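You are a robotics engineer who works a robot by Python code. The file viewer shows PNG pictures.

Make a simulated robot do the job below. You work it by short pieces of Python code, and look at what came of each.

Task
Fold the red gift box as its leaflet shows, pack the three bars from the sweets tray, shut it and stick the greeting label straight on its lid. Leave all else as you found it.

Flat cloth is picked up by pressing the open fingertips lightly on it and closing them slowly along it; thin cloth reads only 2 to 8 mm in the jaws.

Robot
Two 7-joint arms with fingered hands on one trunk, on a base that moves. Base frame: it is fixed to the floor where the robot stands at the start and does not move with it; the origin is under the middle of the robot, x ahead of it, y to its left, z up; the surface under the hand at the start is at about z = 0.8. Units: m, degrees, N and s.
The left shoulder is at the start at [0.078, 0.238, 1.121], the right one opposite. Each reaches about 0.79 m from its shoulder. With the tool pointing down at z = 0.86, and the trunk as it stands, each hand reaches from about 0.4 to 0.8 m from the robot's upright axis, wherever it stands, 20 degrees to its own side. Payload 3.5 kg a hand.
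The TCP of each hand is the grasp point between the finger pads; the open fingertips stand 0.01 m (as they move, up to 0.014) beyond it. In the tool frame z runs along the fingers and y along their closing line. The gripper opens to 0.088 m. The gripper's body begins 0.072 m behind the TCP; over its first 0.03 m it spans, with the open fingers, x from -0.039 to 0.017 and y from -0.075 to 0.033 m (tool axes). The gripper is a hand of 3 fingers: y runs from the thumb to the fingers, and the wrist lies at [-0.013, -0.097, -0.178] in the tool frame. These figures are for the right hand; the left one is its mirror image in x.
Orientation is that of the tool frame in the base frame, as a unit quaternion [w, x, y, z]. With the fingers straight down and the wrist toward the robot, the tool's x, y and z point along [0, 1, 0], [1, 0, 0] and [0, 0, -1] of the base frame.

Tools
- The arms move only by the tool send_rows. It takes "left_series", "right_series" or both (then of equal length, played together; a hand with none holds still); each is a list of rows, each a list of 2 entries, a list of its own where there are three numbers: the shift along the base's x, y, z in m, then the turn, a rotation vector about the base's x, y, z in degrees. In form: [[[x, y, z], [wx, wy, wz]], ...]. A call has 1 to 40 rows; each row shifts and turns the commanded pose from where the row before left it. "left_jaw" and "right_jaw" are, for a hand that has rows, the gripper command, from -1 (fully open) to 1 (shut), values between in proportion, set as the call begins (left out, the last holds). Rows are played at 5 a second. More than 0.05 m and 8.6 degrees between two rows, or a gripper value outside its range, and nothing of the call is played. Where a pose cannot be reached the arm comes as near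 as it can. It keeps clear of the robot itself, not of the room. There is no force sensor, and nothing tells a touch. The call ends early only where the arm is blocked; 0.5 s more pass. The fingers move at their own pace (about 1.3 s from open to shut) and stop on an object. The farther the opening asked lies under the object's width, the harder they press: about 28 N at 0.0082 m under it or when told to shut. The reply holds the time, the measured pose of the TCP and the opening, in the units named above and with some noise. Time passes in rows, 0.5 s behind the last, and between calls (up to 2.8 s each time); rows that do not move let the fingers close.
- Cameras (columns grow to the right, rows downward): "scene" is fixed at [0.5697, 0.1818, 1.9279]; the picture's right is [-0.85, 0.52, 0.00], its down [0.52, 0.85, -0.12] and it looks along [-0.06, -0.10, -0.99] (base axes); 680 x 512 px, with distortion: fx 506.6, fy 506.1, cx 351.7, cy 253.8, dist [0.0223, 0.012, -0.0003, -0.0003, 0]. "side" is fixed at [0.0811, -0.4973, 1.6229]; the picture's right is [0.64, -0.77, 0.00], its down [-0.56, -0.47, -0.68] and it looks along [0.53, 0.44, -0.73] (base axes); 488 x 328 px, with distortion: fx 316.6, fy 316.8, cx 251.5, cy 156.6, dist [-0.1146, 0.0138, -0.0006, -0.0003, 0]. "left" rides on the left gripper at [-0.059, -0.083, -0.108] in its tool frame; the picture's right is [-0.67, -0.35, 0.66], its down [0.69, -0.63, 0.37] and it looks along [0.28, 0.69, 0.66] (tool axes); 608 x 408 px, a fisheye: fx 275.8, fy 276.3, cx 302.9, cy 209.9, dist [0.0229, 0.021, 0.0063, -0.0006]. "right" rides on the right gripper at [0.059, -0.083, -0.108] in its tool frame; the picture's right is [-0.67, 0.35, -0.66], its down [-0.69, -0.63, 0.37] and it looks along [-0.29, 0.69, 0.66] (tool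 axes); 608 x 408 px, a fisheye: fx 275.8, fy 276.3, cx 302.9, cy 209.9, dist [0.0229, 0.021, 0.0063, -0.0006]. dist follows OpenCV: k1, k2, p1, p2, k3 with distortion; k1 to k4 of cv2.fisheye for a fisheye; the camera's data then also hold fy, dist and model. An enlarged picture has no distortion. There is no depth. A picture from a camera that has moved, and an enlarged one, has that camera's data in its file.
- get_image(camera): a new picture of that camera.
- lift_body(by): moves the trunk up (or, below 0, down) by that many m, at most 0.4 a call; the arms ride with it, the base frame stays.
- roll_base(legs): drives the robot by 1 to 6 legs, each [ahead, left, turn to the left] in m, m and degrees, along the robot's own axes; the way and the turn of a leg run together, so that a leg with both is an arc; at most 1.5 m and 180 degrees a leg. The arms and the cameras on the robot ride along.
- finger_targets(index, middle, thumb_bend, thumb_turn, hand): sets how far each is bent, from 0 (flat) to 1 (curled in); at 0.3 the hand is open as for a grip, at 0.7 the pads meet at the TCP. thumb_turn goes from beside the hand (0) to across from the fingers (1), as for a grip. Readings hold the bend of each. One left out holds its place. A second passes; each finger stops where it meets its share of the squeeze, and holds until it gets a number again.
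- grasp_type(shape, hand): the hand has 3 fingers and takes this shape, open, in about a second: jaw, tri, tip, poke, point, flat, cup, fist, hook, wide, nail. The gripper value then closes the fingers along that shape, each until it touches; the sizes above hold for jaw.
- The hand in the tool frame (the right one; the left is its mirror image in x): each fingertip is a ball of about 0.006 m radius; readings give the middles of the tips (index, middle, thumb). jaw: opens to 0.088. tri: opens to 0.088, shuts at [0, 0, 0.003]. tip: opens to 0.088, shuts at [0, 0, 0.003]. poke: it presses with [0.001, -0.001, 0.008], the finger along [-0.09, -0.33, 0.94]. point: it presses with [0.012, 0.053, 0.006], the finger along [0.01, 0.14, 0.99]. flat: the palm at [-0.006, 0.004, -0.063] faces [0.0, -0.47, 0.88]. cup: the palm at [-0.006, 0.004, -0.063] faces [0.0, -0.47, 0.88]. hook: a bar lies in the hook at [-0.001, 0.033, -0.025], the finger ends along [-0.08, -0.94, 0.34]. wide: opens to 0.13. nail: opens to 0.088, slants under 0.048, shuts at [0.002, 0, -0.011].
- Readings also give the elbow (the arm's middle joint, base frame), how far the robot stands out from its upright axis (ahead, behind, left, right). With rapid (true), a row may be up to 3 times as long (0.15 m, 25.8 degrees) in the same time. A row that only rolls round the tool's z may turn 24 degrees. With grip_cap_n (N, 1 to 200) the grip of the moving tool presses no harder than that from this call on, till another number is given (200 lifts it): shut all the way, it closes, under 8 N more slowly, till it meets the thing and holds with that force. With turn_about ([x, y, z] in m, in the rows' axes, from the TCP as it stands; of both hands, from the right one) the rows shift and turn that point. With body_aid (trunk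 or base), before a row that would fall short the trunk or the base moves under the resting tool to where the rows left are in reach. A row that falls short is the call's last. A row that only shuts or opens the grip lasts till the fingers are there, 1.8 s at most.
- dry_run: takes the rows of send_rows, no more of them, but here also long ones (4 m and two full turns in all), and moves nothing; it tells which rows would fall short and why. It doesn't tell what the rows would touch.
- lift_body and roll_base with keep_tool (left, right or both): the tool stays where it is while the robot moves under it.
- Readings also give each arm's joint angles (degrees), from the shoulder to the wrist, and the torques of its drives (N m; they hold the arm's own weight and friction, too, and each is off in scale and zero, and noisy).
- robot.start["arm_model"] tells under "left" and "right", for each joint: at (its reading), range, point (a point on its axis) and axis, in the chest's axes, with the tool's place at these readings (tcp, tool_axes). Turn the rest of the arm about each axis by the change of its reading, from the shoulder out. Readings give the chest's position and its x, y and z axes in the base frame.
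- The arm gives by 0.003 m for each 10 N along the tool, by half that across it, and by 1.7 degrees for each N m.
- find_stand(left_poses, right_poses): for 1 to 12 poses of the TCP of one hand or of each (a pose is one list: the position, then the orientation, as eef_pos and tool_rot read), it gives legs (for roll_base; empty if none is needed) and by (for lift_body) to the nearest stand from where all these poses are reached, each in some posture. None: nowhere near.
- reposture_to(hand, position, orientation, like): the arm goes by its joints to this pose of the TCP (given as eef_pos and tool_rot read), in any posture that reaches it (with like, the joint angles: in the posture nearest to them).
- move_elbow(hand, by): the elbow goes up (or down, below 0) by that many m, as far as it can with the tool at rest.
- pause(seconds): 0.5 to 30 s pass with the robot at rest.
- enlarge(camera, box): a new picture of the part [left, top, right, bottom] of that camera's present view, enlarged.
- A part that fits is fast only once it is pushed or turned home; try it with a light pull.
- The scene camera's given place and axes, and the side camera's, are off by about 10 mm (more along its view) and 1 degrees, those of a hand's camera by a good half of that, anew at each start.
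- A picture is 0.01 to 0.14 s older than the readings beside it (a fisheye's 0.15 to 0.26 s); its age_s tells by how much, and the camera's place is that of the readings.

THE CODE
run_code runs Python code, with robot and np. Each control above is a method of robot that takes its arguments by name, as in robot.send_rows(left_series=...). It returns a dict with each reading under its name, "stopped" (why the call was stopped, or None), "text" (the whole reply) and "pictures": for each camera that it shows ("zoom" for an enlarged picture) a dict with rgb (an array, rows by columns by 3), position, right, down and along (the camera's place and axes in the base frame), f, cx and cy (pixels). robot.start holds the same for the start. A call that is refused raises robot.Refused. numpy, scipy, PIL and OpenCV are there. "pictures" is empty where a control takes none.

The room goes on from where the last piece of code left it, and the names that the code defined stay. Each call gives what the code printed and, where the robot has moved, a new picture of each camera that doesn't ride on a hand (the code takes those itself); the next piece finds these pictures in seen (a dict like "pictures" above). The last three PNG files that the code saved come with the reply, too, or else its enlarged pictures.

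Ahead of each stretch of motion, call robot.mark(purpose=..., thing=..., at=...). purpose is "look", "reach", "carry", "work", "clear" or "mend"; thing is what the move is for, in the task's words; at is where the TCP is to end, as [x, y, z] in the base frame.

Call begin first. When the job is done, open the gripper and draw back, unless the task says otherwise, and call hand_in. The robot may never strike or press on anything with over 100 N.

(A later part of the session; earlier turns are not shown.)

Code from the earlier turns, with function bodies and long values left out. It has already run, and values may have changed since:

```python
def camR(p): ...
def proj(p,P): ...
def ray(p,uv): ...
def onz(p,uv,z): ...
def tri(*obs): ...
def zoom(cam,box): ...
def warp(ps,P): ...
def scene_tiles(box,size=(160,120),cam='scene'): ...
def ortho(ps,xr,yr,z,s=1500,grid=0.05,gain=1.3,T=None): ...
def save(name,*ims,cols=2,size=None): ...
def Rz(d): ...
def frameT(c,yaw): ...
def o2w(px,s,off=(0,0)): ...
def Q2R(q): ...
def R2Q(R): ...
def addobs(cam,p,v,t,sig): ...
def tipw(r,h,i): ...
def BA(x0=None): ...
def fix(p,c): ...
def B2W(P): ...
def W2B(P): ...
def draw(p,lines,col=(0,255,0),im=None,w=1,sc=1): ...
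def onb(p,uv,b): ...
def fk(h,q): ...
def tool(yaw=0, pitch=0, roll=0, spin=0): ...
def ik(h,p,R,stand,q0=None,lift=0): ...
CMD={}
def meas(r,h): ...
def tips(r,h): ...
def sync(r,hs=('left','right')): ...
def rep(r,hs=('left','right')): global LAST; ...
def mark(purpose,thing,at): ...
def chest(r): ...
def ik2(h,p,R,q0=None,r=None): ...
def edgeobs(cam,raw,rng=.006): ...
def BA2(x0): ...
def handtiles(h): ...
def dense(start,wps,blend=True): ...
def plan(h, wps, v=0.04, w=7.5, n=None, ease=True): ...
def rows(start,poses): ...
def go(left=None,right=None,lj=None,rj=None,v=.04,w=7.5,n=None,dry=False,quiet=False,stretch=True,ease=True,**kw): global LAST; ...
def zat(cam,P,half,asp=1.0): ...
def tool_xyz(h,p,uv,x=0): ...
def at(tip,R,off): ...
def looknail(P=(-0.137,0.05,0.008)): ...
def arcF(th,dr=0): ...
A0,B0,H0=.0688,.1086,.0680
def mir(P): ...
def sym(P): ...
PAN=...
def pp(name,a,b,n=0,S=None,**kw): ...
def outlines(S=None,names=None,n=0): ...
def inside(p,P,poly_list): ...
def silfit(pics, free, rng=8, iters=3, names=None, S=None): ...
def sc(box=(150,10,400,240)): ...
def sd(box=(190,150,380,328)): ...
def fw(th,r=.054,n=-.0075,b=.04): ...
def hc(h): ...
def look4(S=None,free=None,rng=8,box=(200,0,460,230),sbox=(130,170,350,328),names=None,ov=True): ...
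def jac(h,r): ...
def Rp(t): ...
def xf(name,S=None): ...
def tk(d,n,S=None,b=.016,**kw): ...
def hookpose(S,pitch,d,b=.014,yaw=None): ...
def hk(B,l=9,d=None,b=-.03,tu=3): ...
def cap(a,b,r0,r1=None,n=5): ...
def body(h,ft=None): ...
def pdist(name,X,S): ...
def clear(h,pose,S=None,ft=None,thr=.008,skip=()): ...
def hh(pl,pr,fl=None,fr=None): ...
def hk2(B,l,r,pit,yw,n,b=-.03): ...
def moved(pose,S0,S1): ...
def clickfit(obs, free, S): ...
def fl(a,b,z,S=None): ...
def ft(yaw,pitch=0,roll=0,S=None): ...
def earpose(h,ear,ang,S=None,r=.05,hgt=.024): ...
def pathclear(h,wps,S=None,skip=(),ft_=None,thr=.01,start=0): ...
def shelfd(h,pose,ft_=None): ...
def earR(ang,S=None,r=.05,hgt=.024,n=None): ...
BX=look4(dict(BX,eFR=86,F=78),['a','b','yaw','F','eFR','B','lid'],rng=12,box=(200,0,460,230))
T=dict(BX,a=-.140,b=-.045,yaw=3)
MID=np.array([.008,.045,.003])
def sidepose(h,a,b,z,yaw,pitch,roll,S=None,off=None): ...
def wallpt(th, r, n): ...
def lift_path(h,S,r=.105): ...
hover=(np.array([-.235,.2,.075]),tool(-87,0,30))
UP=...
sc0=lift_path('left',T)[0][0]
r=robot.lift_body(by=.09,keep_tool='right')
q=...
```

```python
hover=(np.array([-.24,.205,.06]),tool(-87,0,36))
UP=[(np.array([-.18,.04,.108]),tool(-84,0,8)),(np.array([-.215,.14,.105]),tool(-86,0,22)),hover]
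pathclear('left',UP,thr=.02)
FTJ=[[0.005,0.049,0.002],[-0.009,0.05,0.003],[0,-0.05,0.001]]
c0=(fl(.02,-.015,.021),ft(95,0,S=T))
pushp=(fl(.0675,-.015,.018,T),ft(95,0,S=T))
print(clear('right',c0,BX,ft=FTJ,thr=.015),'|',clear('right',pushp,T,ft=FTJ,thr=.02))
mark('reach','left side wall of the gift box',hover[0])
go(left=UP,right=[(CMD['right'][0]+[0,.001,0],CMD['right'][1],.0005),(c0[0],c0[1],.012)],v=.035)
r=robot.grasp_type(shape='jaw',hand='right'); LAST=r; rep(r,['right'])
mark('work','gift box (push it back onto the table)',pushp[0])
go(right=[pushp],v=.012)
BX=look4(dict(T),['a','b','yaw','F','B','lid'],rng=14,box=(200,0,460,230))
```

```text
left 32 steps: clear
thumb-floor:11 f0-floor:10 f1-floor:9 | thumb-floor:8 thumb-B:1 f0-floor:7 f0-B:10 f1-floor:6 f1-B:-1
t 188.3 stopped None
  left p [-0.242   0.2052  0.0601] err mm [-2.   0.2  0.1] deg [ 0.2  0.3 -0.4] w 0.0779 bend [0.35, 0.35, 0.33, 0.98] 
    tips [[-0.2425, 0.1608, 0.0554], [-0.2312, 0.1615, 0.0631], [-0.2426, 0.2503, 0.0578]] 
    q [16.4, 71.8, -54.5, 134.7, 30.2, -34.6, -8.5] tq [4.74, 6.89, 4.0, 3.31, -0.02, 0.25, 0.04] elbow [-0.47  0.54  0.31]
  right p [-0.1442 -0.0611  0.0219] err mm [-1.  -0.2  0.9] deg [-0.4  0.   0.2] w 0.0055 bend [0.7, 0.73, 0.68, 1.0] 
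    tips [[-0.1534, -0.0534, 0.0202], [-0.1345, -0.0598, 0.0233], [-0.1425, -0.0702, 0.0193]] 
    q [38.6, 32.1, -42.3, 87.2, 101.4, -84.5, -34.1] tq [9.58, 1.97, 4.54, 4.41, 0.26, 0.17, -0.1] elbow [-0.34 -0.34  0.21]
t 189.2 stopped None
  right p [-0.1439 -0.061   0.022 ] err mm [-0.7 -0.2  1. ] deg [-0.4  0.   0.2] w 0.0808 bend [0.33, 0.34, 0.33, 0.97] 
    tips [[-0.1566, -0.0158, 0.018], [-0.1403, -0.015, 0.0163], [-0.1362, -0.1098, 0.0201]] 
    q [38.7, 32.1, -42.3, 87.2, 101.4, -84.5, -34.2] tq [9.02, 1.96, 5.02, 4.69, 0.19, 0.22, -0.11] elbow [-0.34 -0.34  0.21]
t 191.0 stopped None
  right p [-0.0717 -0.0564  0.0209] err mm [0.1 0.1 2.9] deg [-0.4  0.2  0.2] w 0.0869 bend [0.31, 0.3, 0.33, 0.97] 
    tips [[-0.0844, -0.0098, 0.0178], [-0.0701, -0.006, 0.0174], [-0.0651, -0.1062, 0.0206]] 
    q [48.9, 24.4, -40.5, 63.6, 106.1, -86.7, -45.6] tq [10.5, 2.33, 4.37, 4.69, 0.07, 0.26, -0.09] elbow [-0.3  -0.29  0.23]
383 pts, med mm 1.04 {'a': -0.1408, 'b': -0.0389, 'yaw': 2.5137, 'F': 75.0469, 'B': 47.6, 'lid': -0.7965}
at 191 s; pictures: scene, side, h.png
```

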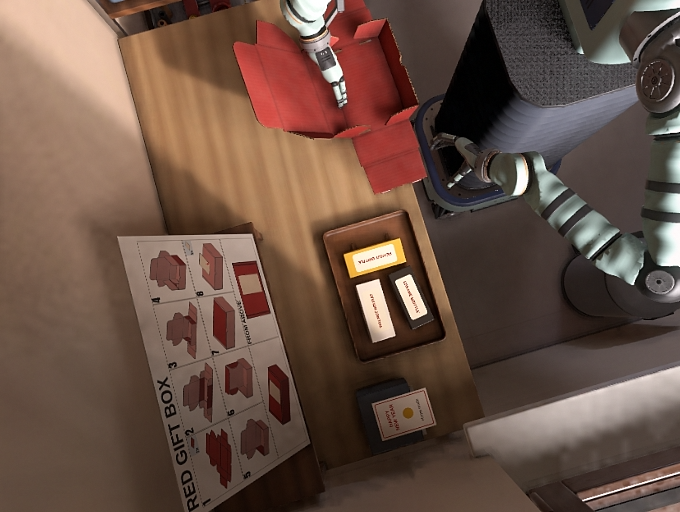

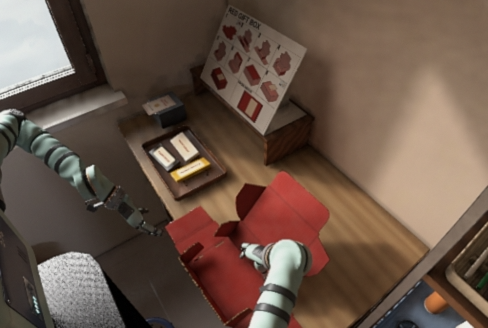

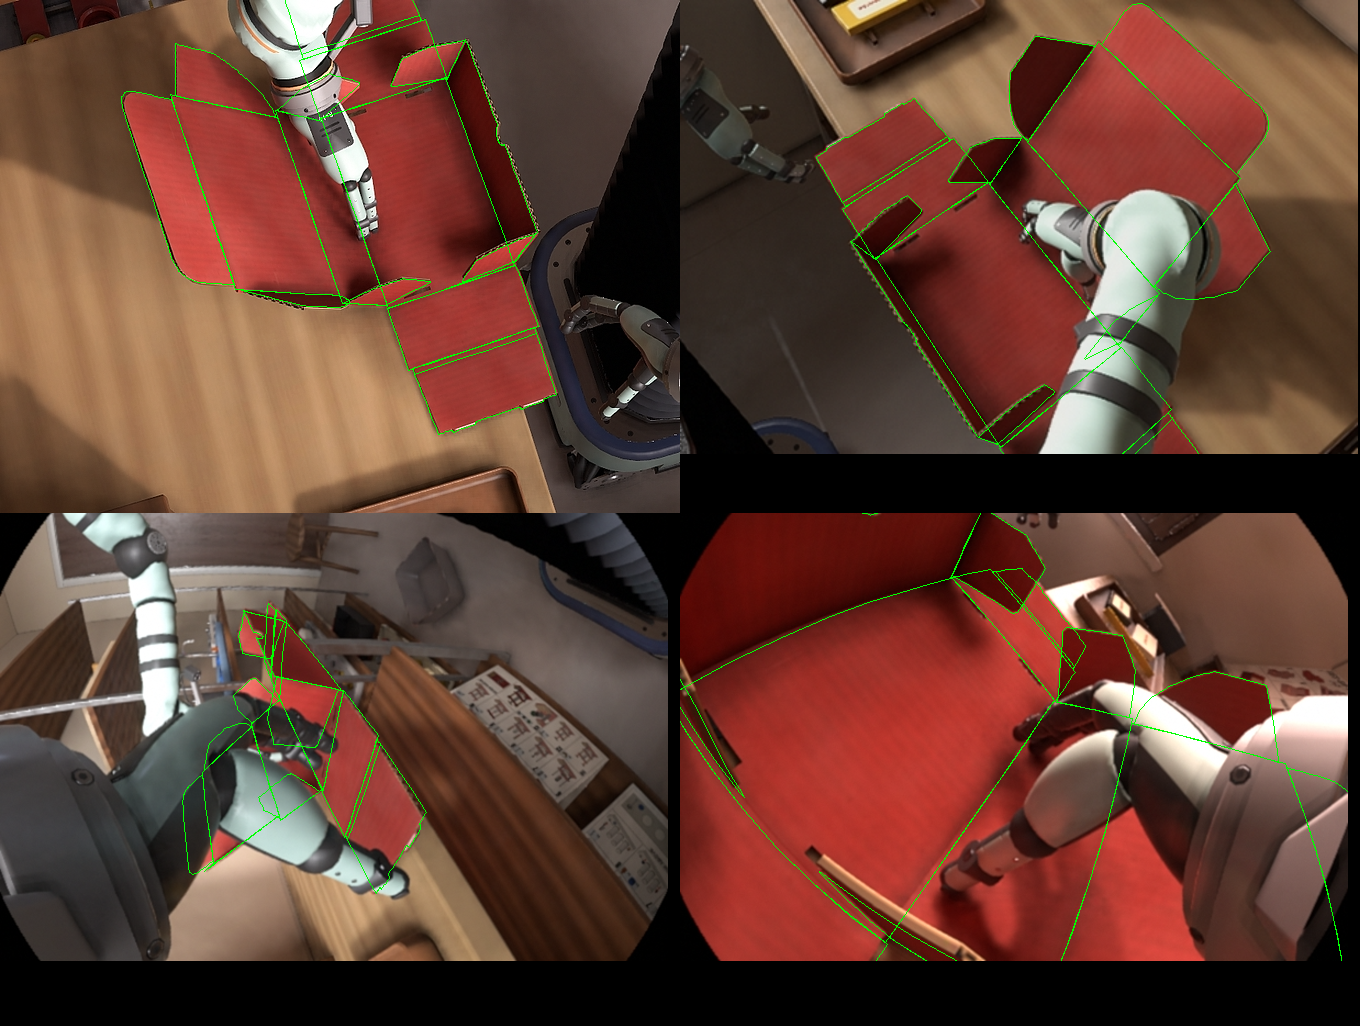

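```python
RP=(fl(0.0,.04,.004),ft(90,0))
print(clear('right',(fl(0,.04,.012),RP[1]),BX,ft=FTJ,thr=.012,skip=('floor',)))
LPth=lift_path('left',BX); sc0=LPth[0][0]
Lw=[(sc0[0]+[-.03,0,.035],sc0[1]),(sc0[0]+[-.028,0,.002],sc0[1]),(sc0[0]+[-.012,0,-.003],sc0[1]),(sc0[0]+[0,0,-.002],sc0[1])]
pathclear('left',Lw,thr=.015)
mark('reach','left side wall of the gift box',sc0[0])
go(left=Lw,right=[(fl(.02,.03,.022),RP[1]),(fl(0,.04,.017),RP[1]),(RP[0],RP[1],.005)],v=.014)
save('raw.png',zat('scene',fl(-.06,.2,0),35),zat('side',fl(-.06,.2,0),30),hc('left'))
```

```text
left 15 steps: f1-iL:-1@14
t 193.6 stopped None
  left p [-0.2161  0.2171 -0.0259] err mm [-1.1  0.3  1.7] deg [-0.   0.4 -0.1] w 0.078 bend [0.35, 0.35, 0.33, 0.98] 
    tips [[-0.2163, 0.1726, -0.0307], [-0.2058, 0.1733, -0.0219], [-0.2164, 0.2622, -0.0282]] 
    q [11.8, 60.8, -56.3, 114.6, 14.2, -18.6, -16.3] tq [4.81, 6.66, 3.97, 3.38, 0.01, 0.27, 0.06] elbow [-0.48  0.51  0.25]
  right p [-0.1438  0.0023  0.0104] err mm [-1.2  1.2  6.4] deg [ 1.1 -0.3  0.1] w 0.0857 bend [0.31, 0.31, 0.33, 0.97] 
    tips [[-0.1519, 0.0499, 0.0085], [-0.1367, 0.0512, 0.01], [-0.142, -0.048, 0.0089]] 
    q [40.2, 24.4, -45.6, 83.6, 91.9, -76.8, -28.6] tq [3.88, 1.31, 0.76, 1.22, -1.31, -0.82, -0.2] elbow [-0.33 -0.3   0.2 ]
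at 194 s; pictures: scene, side, raw.png
```

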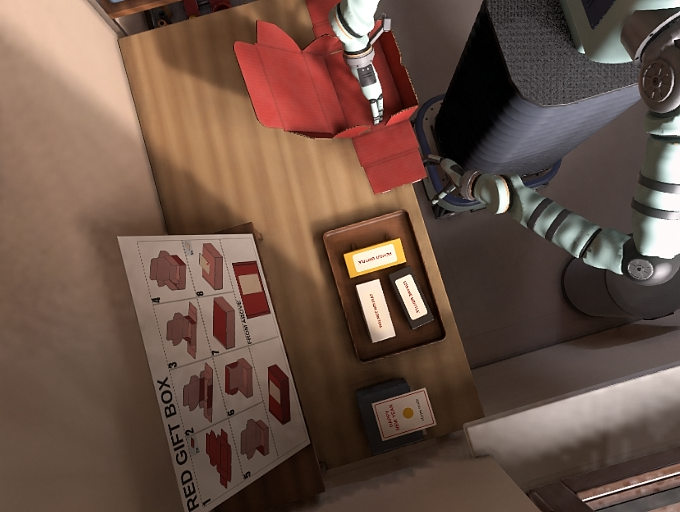

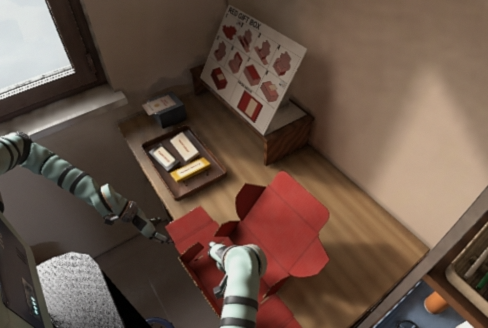

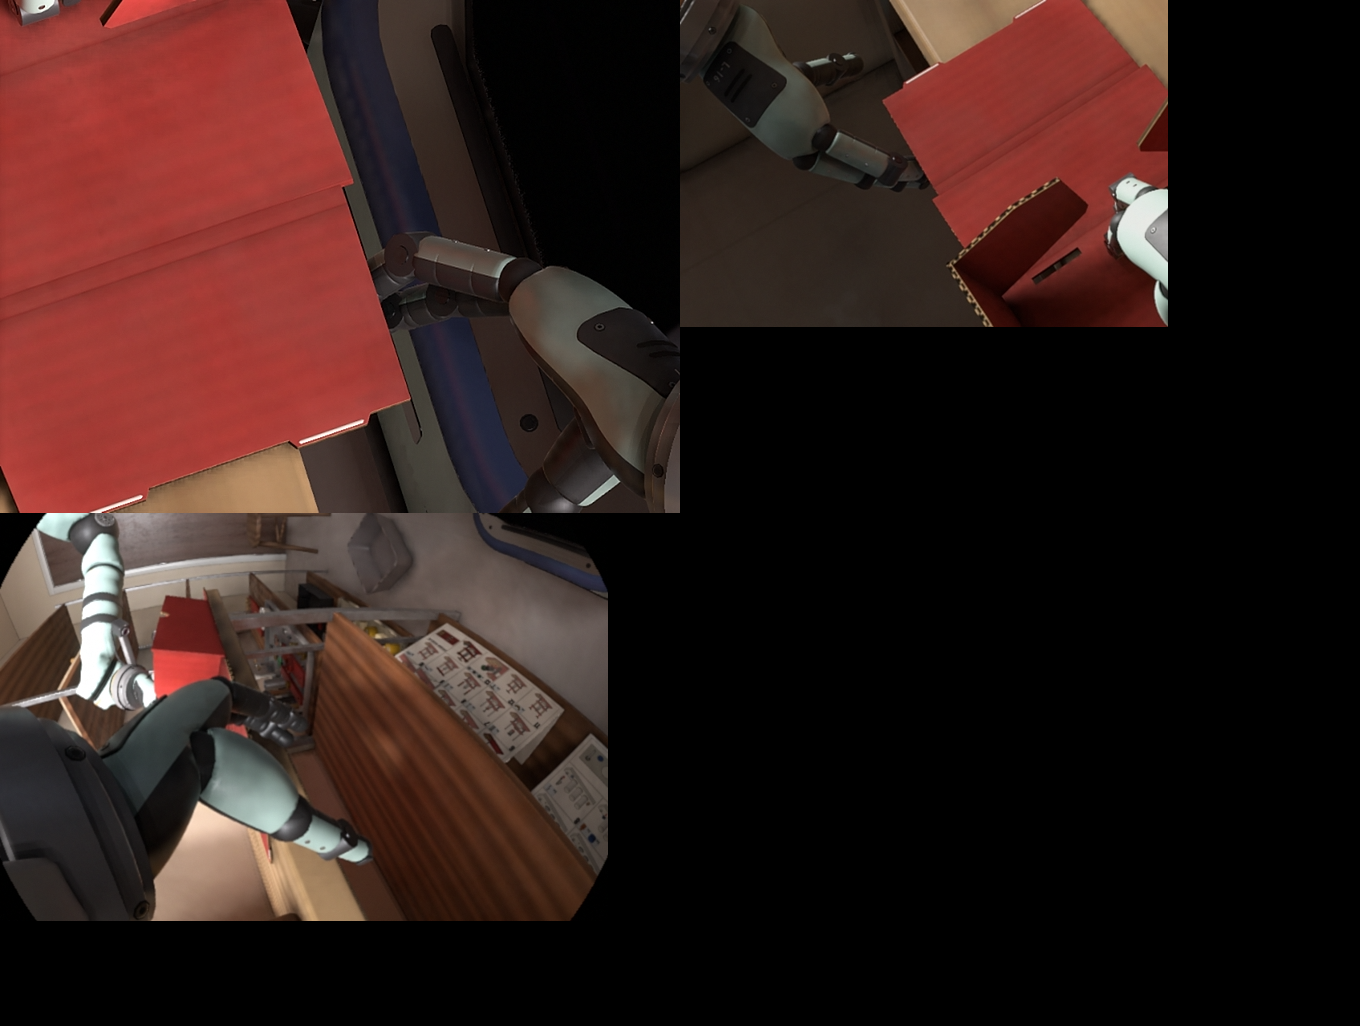

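```python
W=[(p[0]+[.003,0,0],p[1]) for p,t in LPth[:5]]
mark('work','left side wall of the gift box',W[-1][0])
go(left=W,v=.014)
BX=look4(dict(BX,oL=69),['a','b','yaw','oL','sL','F'],rng=14,box=(200,0,460,230))
```

```text
t 196.3 stopped None
  left p [-0.1972  0.1716  0.0915] err mm [0.1 2.1 0.9] deg [0.1 0.1 0.1] w 0.0774 bend [0.35, 0.35, 0.33, 0.98] 
    tips [[-0.2017, 0.1272, 0.0946], [-0.1881, 0.1268, 0.1002], [-0.1951, 0.2156, 0.0817]] 
    q [54.9, 74.7, -84.0, 124.8, 61.1, -14.7, -20.7] tq [8.55, 5.8, 5.09, 1.93, 0.09, 0.5, 0.03] elbow [-0.37  0.52  0.38]
369 pts, med mm 1.04 {'a': -0.1424, 'b': -0.0366, 'yaw': 1.4154, 'oL': 74.2164, 'sL': -2.5556, 'F': 76.2055}
at 196 s; pictures: scene, side, h.png
```

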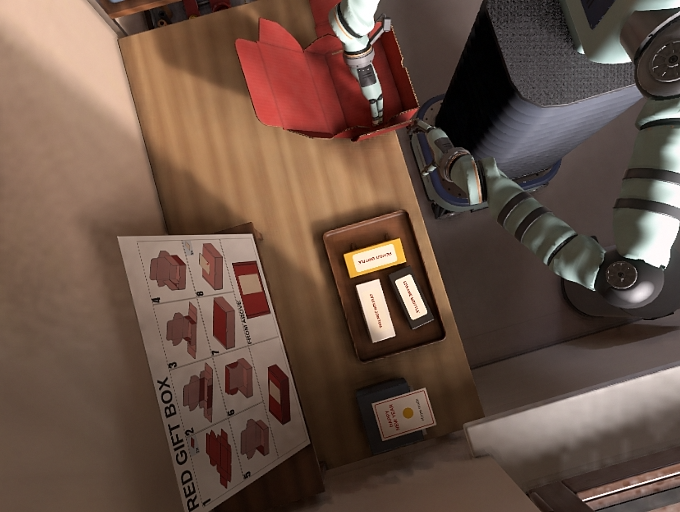

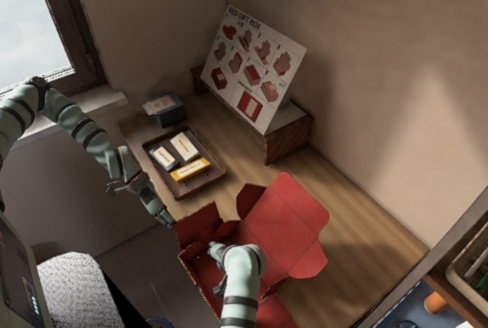

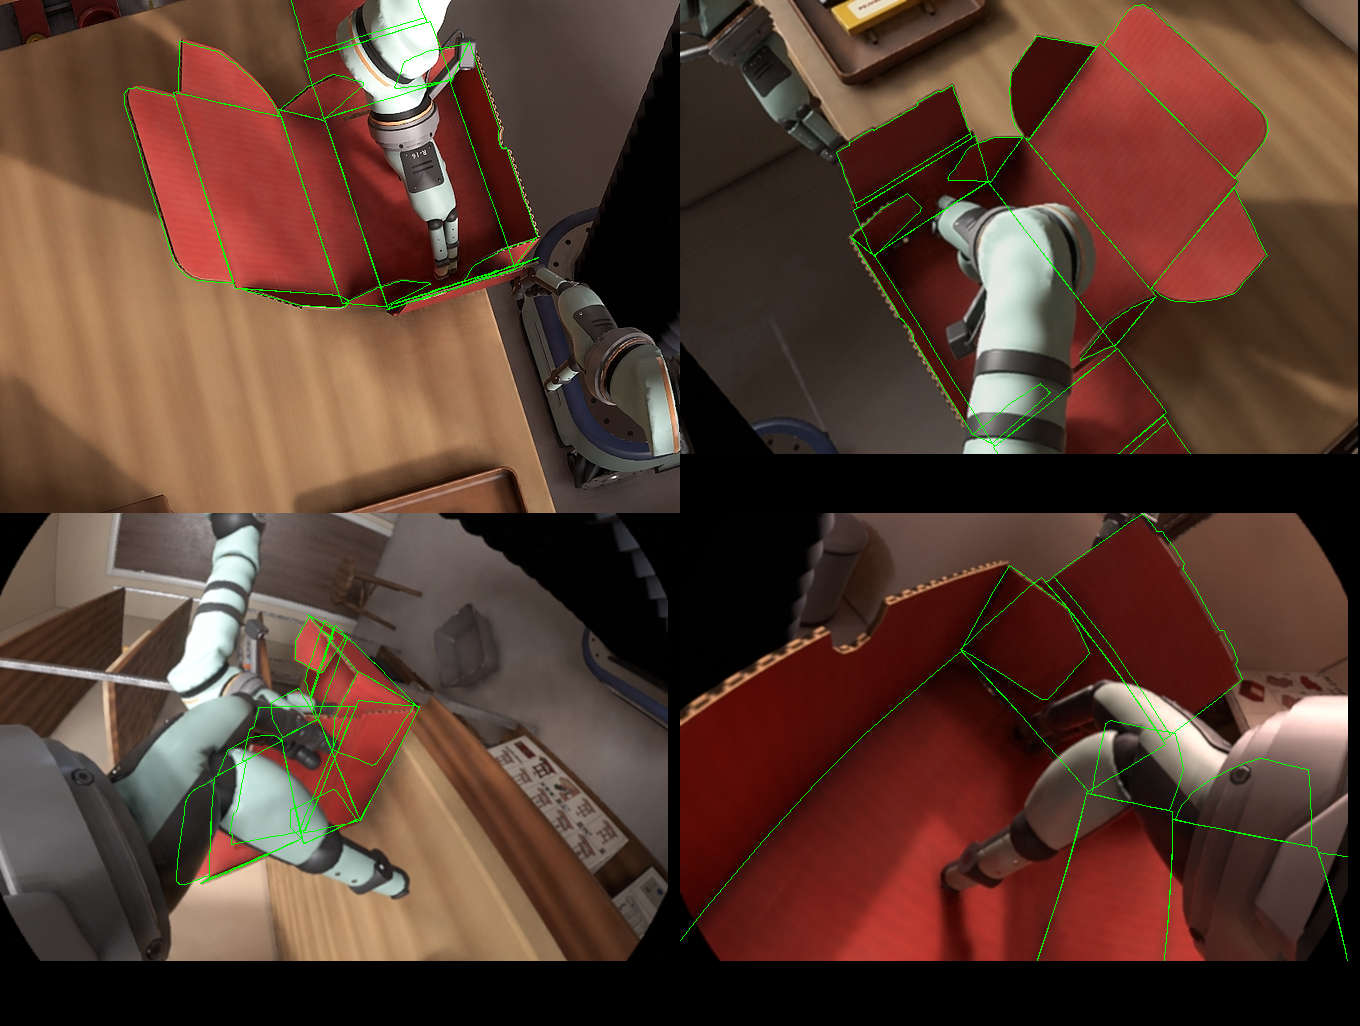

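```python
BX.update(sL=0,oL=73)
def innerpt(h,phi,o=92,l=.052,n=.0075,S=None,a=0.):
    S=dict(S or BX); X='L' if h=='left' else 'R'; s=1 if h=='left' else -1
    S.update({'o'+X:o,'s'+X:phi/2,'i'+X:phi/2}); S0=dict(S,a=0,b=0,yaw=0)
    p=pp('i'+X,a,s*(.1834+l),-n,S=S0); return abs(p[1]) if s*p[1]>0 else s*p[1],p[2],S
Rm=meas(LAST,'right')
W=[]
for phi,o,l,pit,ro in [(0,90,.05,12,14),(10,93,.053,12,14),(20,94,.054,10,14),(30,94,.054,8,14),(40,94,.054,6,14),(50,94,.054,5,14),(60,93,.054,4,14)]:
    b,z,S=innerpt('left',phi,o,l); ps=sidepose('left',0.0,b,z,90,pit,ro); W.append(ps)
    print(phi,round(b,4),round(z,4),'L:',clear('left',ps,S,thr=.012),'| R:',clear('right',Rm,S,thr=.015,skip=('floor',)),hh(ps,Rm))
```

```text
0 0.1161 0.1263 L: f0-iL:1 f1-iL:-0 | R: f0-eFL:13 f0-oL:8 f1-oL:8 (np.float64(0.052), 'f1-palm')
10 0.0995 0.1295 L: f0-iL:0 f1-iL:-0 | R: f0-eFL:13 f0-oL:6 f1-oL:6 (np.float64(0.041), 'f1-palm')
20 0.0872 0.1283 L: f0-iL:-0 f1-iL:0 | R: f0-eFL:13 f0-oL:6 f1-oL:5 (np.float64(0.031), 'f0-palm')
30 0.0778 0.1248 L: f0-iL:-1 f1-iL:0 | R: f0-eFL:13 f0-oL:6 f1-oL:5 (np.float64(0.022), 'f1-palm')
40 0.0692 0.1197 L: f0-iL:-1 f1-iL:0 | R: palm-iL:9 f0-eFL:13 f0-oL:6 f1-oL:5 (np.float64(0.013), 'f1-palm')
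50 0.0615 0.1132 L: f0-iL:-2 f1-iL:0 | R: palm-iL:-0 f0-eFL:13 f0-oL:6 f1-oL:5 (np.float64(0.004), 'f1-palm')
60 0.0569 0.1064 L: f0-iL:-2 f1-iL:0 | R: palm-iL:-10 thumb-iL:14 f0-eFL:13 f0-oL:6 f0-iL:14 f1-oL:6 f1-iL:14 (np.float64(-0.004), 'f1-palm')
at 196 s; pictures: none, as the robot has not moved
```

```python
LPth=lift_path('left',BX)
b,z,_=innerpt('left',42,93,.054)
W2=[sidepose('left',-.03,.135,.119,90,12,18),sidepose('left',-.008,.122,.124,90,12,14)]+W[:4]+[sidepose('left',0,b,z,90,6,14)]
mark('work','left side wall of the gift box',W2[-1][0])
go(left=W2,v=.012); rep(LAST,['right'])
BX=look4(dict(BX,oL=93,sL=21,iL=21,eFL=92,eBL=98),['a','b','yaw','oL','sL','iL','F','B'],rng=12,box=(200,0,460,230))
```

```text
t 199.4 stopped None
  left p [-0.1534  0.0772  0.1158] err mm [-0.8 -0.7  0.2] deg [ 0.   0.1 -0.6] w 0.0783 bend [0.35, 0.35, 0.34, 0.98] 
    tips [[-0.157, 0.0332, 0.1148], [-0.1434, 0.0334, 0.1204], [-0.1525, 0.1218, 0.1085]] 
    q [83.7, 55.7, -101.3, 112.8, 79.2, -18.0, -9.6] tq [11.32, 3.56, 6.02, 1.06, 0.09, 0.59, 0.02] elbow [-0.27  0.42  0.43]
t 199.4 stopped None
  right p [-0.1429  0.0036  0.0115] err mm [-0.4  2.6  7.5] deg [ 1.2 -0.4 -0.1] w 0.0779 bend [0.3, 0.3, 0.38, 0.97] 
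    tips [[-0.1498, 0.0524, 0.0104], [-0.1362, 0.0541, 0.0103], [-0.1414, -0.042, 0.0104]] 
    q [40.1, 24.3, -45.6, 83.7, 91.5, -76.4, -28.4] tq [3.34, 1.38, -0.63, 0.81, -1.16, -1.46, -0.14] elbow [-0.33 -0.3   0.2 ]
372 pts, med mm 0.58 {'a': -0.141, 'b': -0.0357, 'yaw': 1.0213, 'oL': 93.2812, 'sL': 25.6717, 'iL': 19.5221, 'F': 74.5301, 'B': 49.5049}
at 200 s; pictures: scene, side, h.png
```

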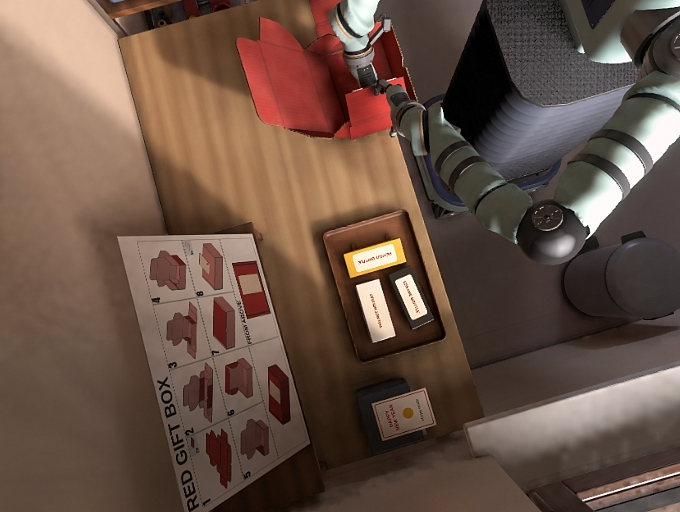

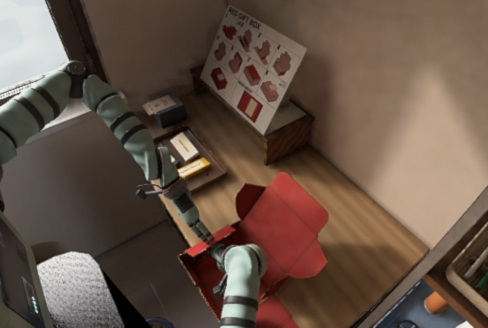

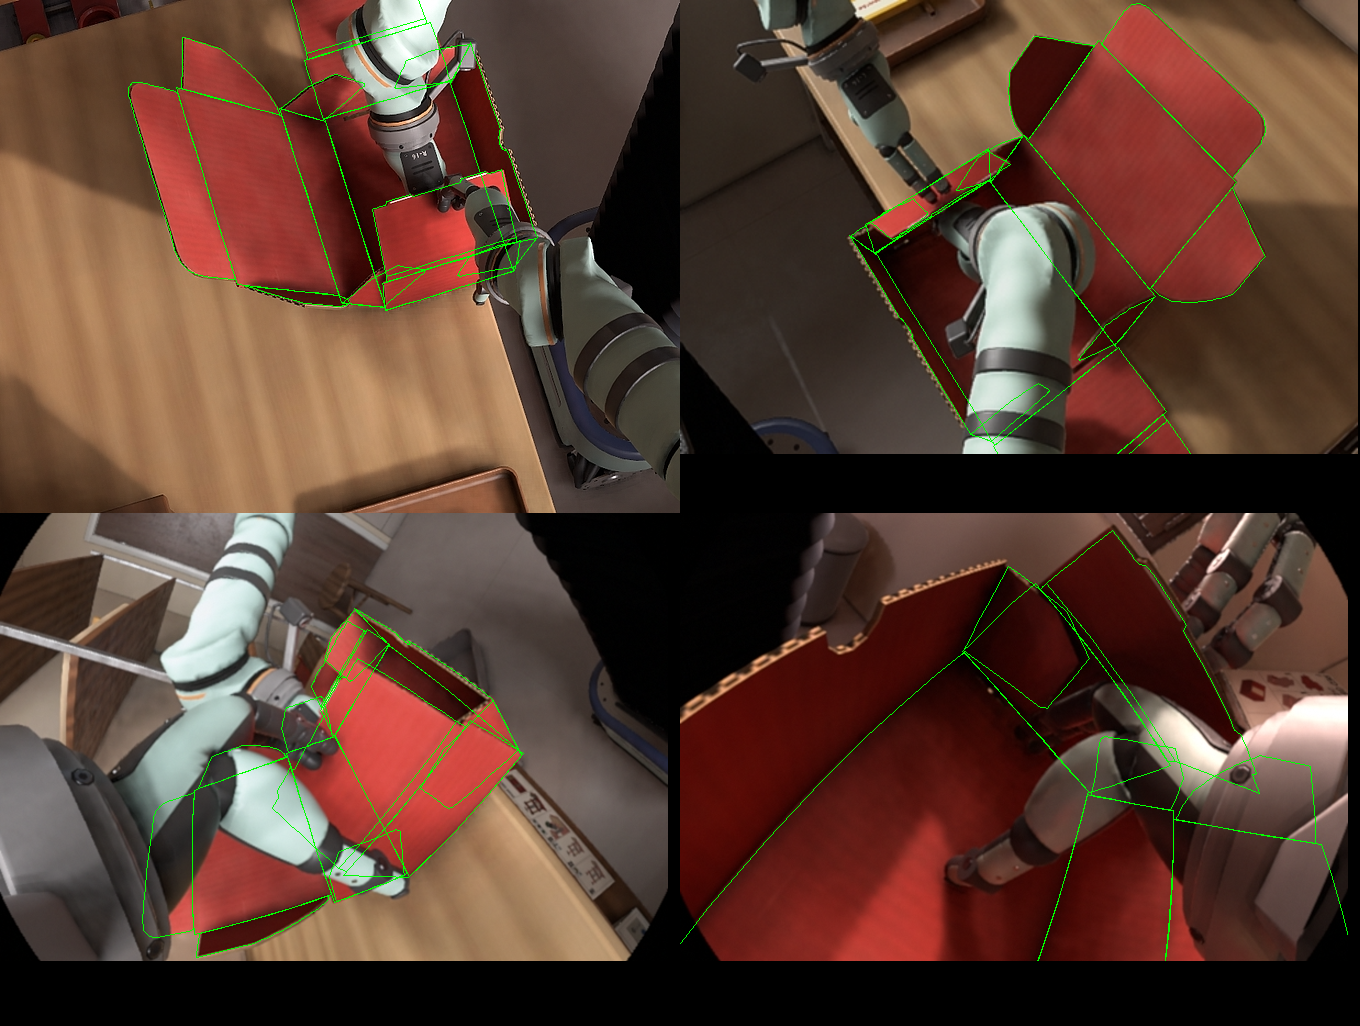

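```python
def earpinch(h,B,S=None,hh_=.027,r=.047,roll=None,pitch=0):
    S=dict(S or BX,B=B); s=1 if h=='left' else -1
    p=pp('eBL' if h=='left' else 'eBR',A0+hh_,s*(.1056+r),S=S); ro=np.interp(B,[48,90],[-16,18]) if roll is None else roll
    return (p,ft(-s*90,pitch,s*ro,S=S)),S
P0,S=earpinch('right',BX['B'])
c=CMD['right']
Rw=[(c[0]+[0,0,.009],c[1],.009),(fl(0,.022,.018),c[1],.02),(fl(.002,-.02,.035),ft(90,0,2)),(fl(.005,-.065,.056),ft(90,0,6)),(fl(.015,-.1066,.062),ft(90,0,12)),P0]
pathclear('right',Rw,S=dict(BX,sL=24,iL=24),ft_=FTJ,skip=('floor',),thr=.012,start=2)
Lw=[CMD['left']]
for phi,l in ((52,.052),(62,.05),(72,.05)):
    b,z,S=innerpt('left',phi,92.5,l); Lw.append(sidepose('left',0.0,b,z,90,5,14)); print(phi,round(b,4),round(z,4))
FTP=[[0.005,0.0075,0.003],[-0.009,0.0075,0.003],[0,-0.0075,0.003]]
for B in (50,65,80,88,92):
    ps,S=earpinch('right',B,dict(BX,sL=38,iL=34)); print(B,ps[0].round(3),'R:',clear('right',ps,S,ft=FTP,thr=.015),'L:',clear('left',Lw[-1],S,thr=.02),shelfd('right',ps),ik2('right',*ps)[:2])
```

```text
right 25 steps: palm-iL:8@2 thumb-table:11@2 f0-table:10@2 f1-table:9@2 thumb-eFR:11@12
52 0.0647 0.1118
62 0.0603 0.1035
72 0.0556 0.0955
50 [-0.089 -0.142  0.052] R: thumb-eBR:0 f0-eBR:0 f1-eBR:-0 L: f0-iL:-3 f1-iL:2 0.028 (array([  49.,   33.,  -38.,   61.,  123., -101.,  -34.]), 0.0)
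65 [-0.101 -0.142  0.046] R: thumb-eBR:0 f0-eBR:0 f1-eBR:-0 L: f0-iL:-3 f1-iL:2 0.047 (array([ 41.,  38., -37.,  79., 111., -88., -38.]), 0.0)
80 [-0.112 -0.142  0.036] R: thumb-eBR:0 f0-eBR:0 f1-eBR:-0 L: f0-iL:-3 f1-iL:2 0.081 (array([ 32.,  41., -34.,  91.,  98., -77., -43.]), 0.0)
88 [-0.116 -0.142  0.03 ] R: thumb-eBR:0 f0-eBR:0 f1-eBR:-0 L: f0-iL:-3 f1-iL:2 0.102 (array([ 28.,  41., -33.,  96.,  91., -71., -46.]), 0.0)
92 [-0.118 -0.142  0.027] R: thumb-eBR:0 thumb-oR:15 f0-floor:13 f0-eBR:0 f1-eBR:-0 L: palm-wL:17 f0-iL:-3 f1-iL:2 0.108 (array([ 26.,  41., -33.,  97.,  89., -69., -48.]), 0.0)
at 200 s; pictures: none, as the robot has not moved
```

```python
P0=(P0[0],ft(90,0,10))
Rw=[(c[0]+[0,0,.009],c[1],.012),(fl(0,.02,.019),c[1],.02),(fl(.002,-.02,.035),ft(90,0,2)),(fl(.005,-.065,.056),ft(90,0,5)),(fl(.015,-.1066,.062),ft(90,0,8)),P0]
Lh=[(CMD['left'][0]+[0,0,-.0009],CMD['left'][1],.0003)]+[(p,R,.005) for p,R in Lw[1:]]
mark('reach','back-right corner flap (to pull the back wall upright)',P0[0])
go(left=Lh,right=Rw,v=.022,stretch=False)
BX=look4(dict(BX,sL=39,iL=35,eBL=105),['a','b','yaw','oL','sL','iL','F','B','eBR'],rng=12,box=(200,0,460,230))
```

```text
t 202.9 stopped None
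  left p [-0.1517  0.0653  0.0935] err mm [-1.4  0.6  0.9] deg [-0.1  0.4 -0.2] w 0.0775 bend [0.35, 0.35, 0.34, 0.98] 
    tips [[-0.1566, 0.0205, 0.0933], [-0.1425, 0.0211, 0.0964], [-0.1511, 0.11, 0.0868]] 
    q [80.5, 51.9, -99.5, 110.1, 74.2, -20.2, -5.0] tq [11.77, 4.49, 5.77, 0.87, -0.04, 0.32, 0.08] elbow [-0.26  0.41  0.41]
  right p [-0.0885 -0.142   0.0541] err mm [ 0.  -0.5  1.6] deg [-0.1 -0.3  0.1] w 0.0826 bend [0.3, 0.3, 0.34, 0.97] 
    tips [[-0.0946, -0.0931, 0.0528], [-0.0809, -0.0915, 0.0486], [-0.0885, -0.1917, 0.0538]] 
    q [47.3, 37.3, -39.8, 70.0, 120.4, -95.1, -34.7] tq [10.4, 4.27, 5.0, 4.32, 0.23, 0.19, -0.1] elbow [-0.31 -0.35  0.26]
102 pts, med mm 1.79 {'a': -0.1499, 'b': -0.0406, 'yaw': -1.1296, 'oL': 91.2282, 'sL': 27.4173, 'iL': 25.2941, 'F': 87.637, 'B': 45.5566, 'eBR': 92.2872}
at 203 s; pictures: scene, side, h.png
```

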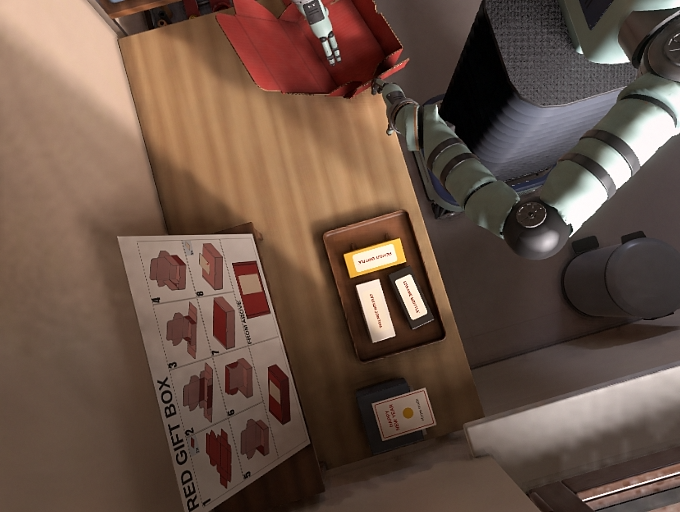

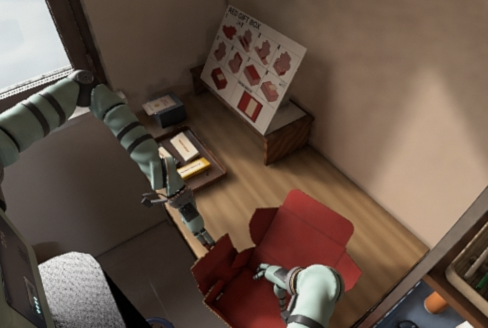

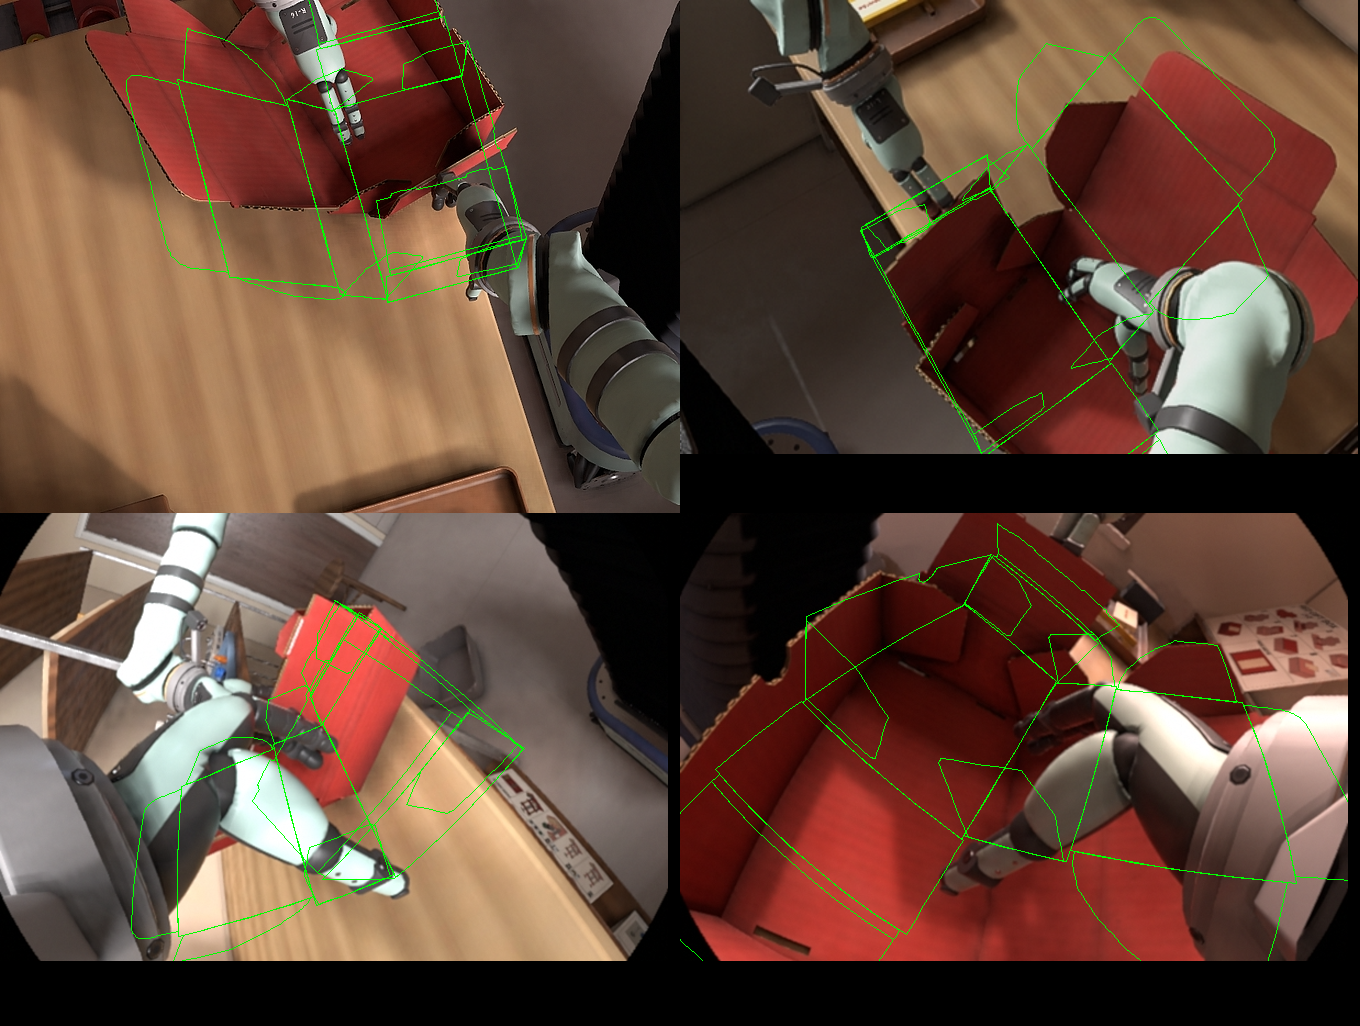

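```python
p=sc((200,0,460,230)); q=sd((130,170,350,328))
G=dict(BX,a=-.13,b=-.15,yaw=14,oL=65,sL=14,iL=12,F=75,B=49,eBR=88,eBL=86,eFL=84,lid=-1)
G=clickfit([(p,'lid',.2718,.0976,(229,203)),(p,'iL',-.063,.25,(516,128)),(p,'F',-.1368,.1056,(503,104)),(q,'lid',.2718,.0976,((1131-680)/1.39,98/1.39)),(q,'lid',.2718,-.0976,((1312-680)/1.39,213/1.39)),(q,'iL',.063,.25,((990-680)/1.39,172/1.39)),(q,'iL',-.063,.25,((884-680)/1.39,268/1.39)),(q,'F',-.1368,.1056,((918-680)/1.39,368/1.39))],['a','b','yaw','oL','B'],G)
BX=look4(G,['a','b','yaw','oL','sL','iL','F','B','lid'],rng=10,box=(180,0,440,200),sbox=(130,170,400,328))
save('raw.png',robot.get_image(camera='right')['pictures']['right'],robot.get_image(camera='left')['pictures']['left'],size=1.3)
```

```text
{'a': -0.1253, 'b': -0.1529, 'yaw': 14.7813, 'oL': 55.6848, 'B': 50.4285} 5.7
324 pts, med mm 0.72 {'a': -0.1254, 'b': -0.1505, 'yaw': 14.6428, 'oL': 61.1611, 'sL': 7.2566, 'iL': 11.8394, 'F': 73.6764, 'B': 50.3414, 'lid': -0.7992}
at 203 s; pictures: h.png, raw.png
```

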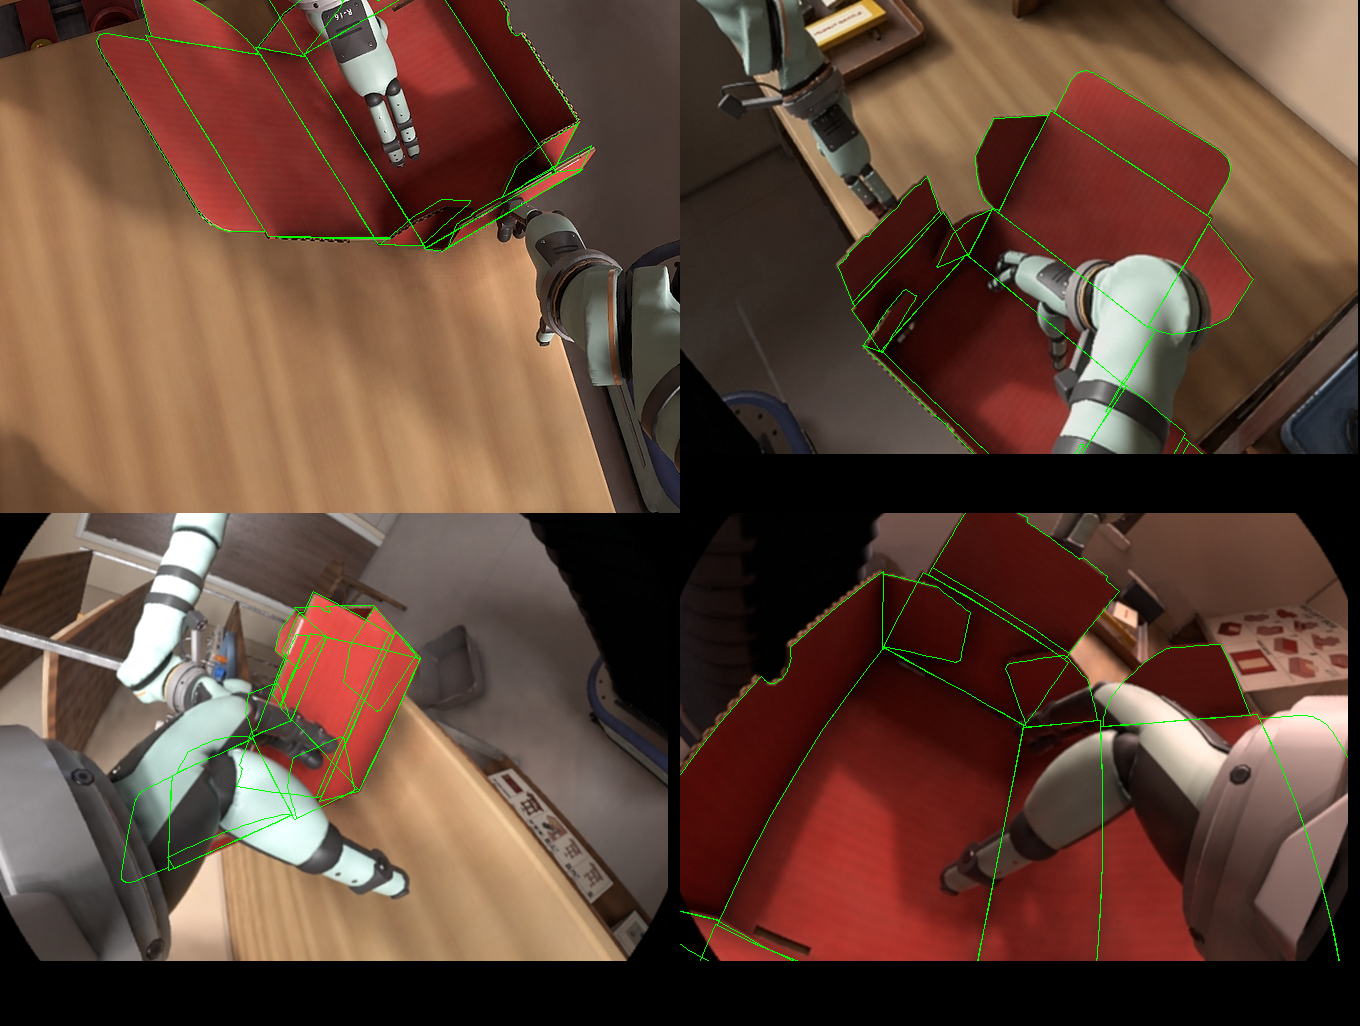

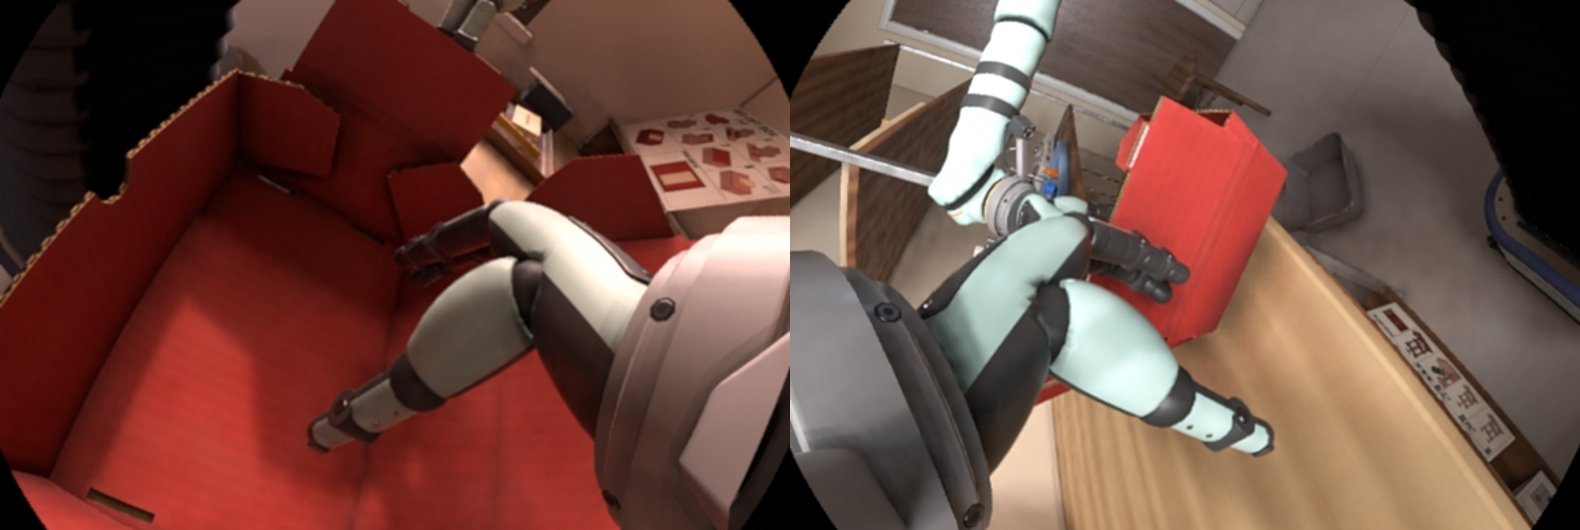

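```python
Rw=[(fl(.012,.02,.03),tool(98,0,3)),(fl(.005,.042,.019),tool(97,0,0)),(np.array([-.138,.0375,.018]),tool(91,0,0))]
pathclear('right',Rw[:2],ft_=FTJ,thr=.012)
Lw=[(CMD['left'][0]+[0,.05,.008],CMD['left'][1]),(np.array([-.148,.215,.112]),tool(-90,10,14))]
mark('mend','gift box (slide it back to the left)',Rw[-1][0])
go(left=[(p,R,.03) for p,R in Lw],right=[Rw[0],Rw[1],(Rw[2][0],Rw[2][1],.016)],v=.02,stretch=False)
G=dict(BX,a=-.14,b=-.02,yaw=2)
BX=look4(G,['a','b','yaw','oL','sL','iL','F','B','lid'],rng=16,box=(200,0,460,230))
```

```text
right 9 steps: f0-floor:8@8 f1-floor:7@8 thumb-floor:9@8 thumb-table:12@8 f0-table:11@8 f1-eBL:9@8 f1-table:10@8
t 206.8 stopped None
  left p [-0.1464  0.2163  0.1126] err mm [1.6 1.3 0.6] deg [ 0.1  0.3 -0.1] w 0.0775 bend [0.35, 0.35, 0.34, 0.98] 
    tips [[-0.1529, 0.1718, 0.116], [-0.1389, 0.1721, 0.1191], [-0.1441, 0.2602, 0.1023]] 
    q [60.4, 75.8, -80.0, 109.0, 135.8, -33.3, -75.0] tq [10.19, 6.47, 5.72, 1.06, 0.2, 0.21, 0.07] elbow [-0.36  0.52  0.4 ]
  right p [-0.1386  0.0372  0.0181] err mm [-0.6 -0.3  0.1] deg [ 0.  -0.1  0. ] w 0.082 bend [0.3, 0.3, 0.34, 0.97] 
    tips [[-0.1443, 0.0861, 0.016], [-0.1305, 0.0878, 0.0148], [-0.1386, -0.0125, 0.0175]] 
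    q [43.3, 20.0, -47.1, 81.8, 88.1, -77.0, -22.4] tq [9.66, -0.89, 4.29, 5.1, 0.13, 0.16, -0.08] elbow [-0.32 -0.27  0.2 ]
327 pts, med mm 0.92 {'a': -0.1371, 'b': -0.03, 'yaw': 7.7272, 'oL': 58.0898, 'sL': 79.8387, 'iL': -54.0099, 'F': 73.5534, 'B': 53.6842, 'lid': -1.8892}
at 207 s; pictures: scene, side, h.png
```

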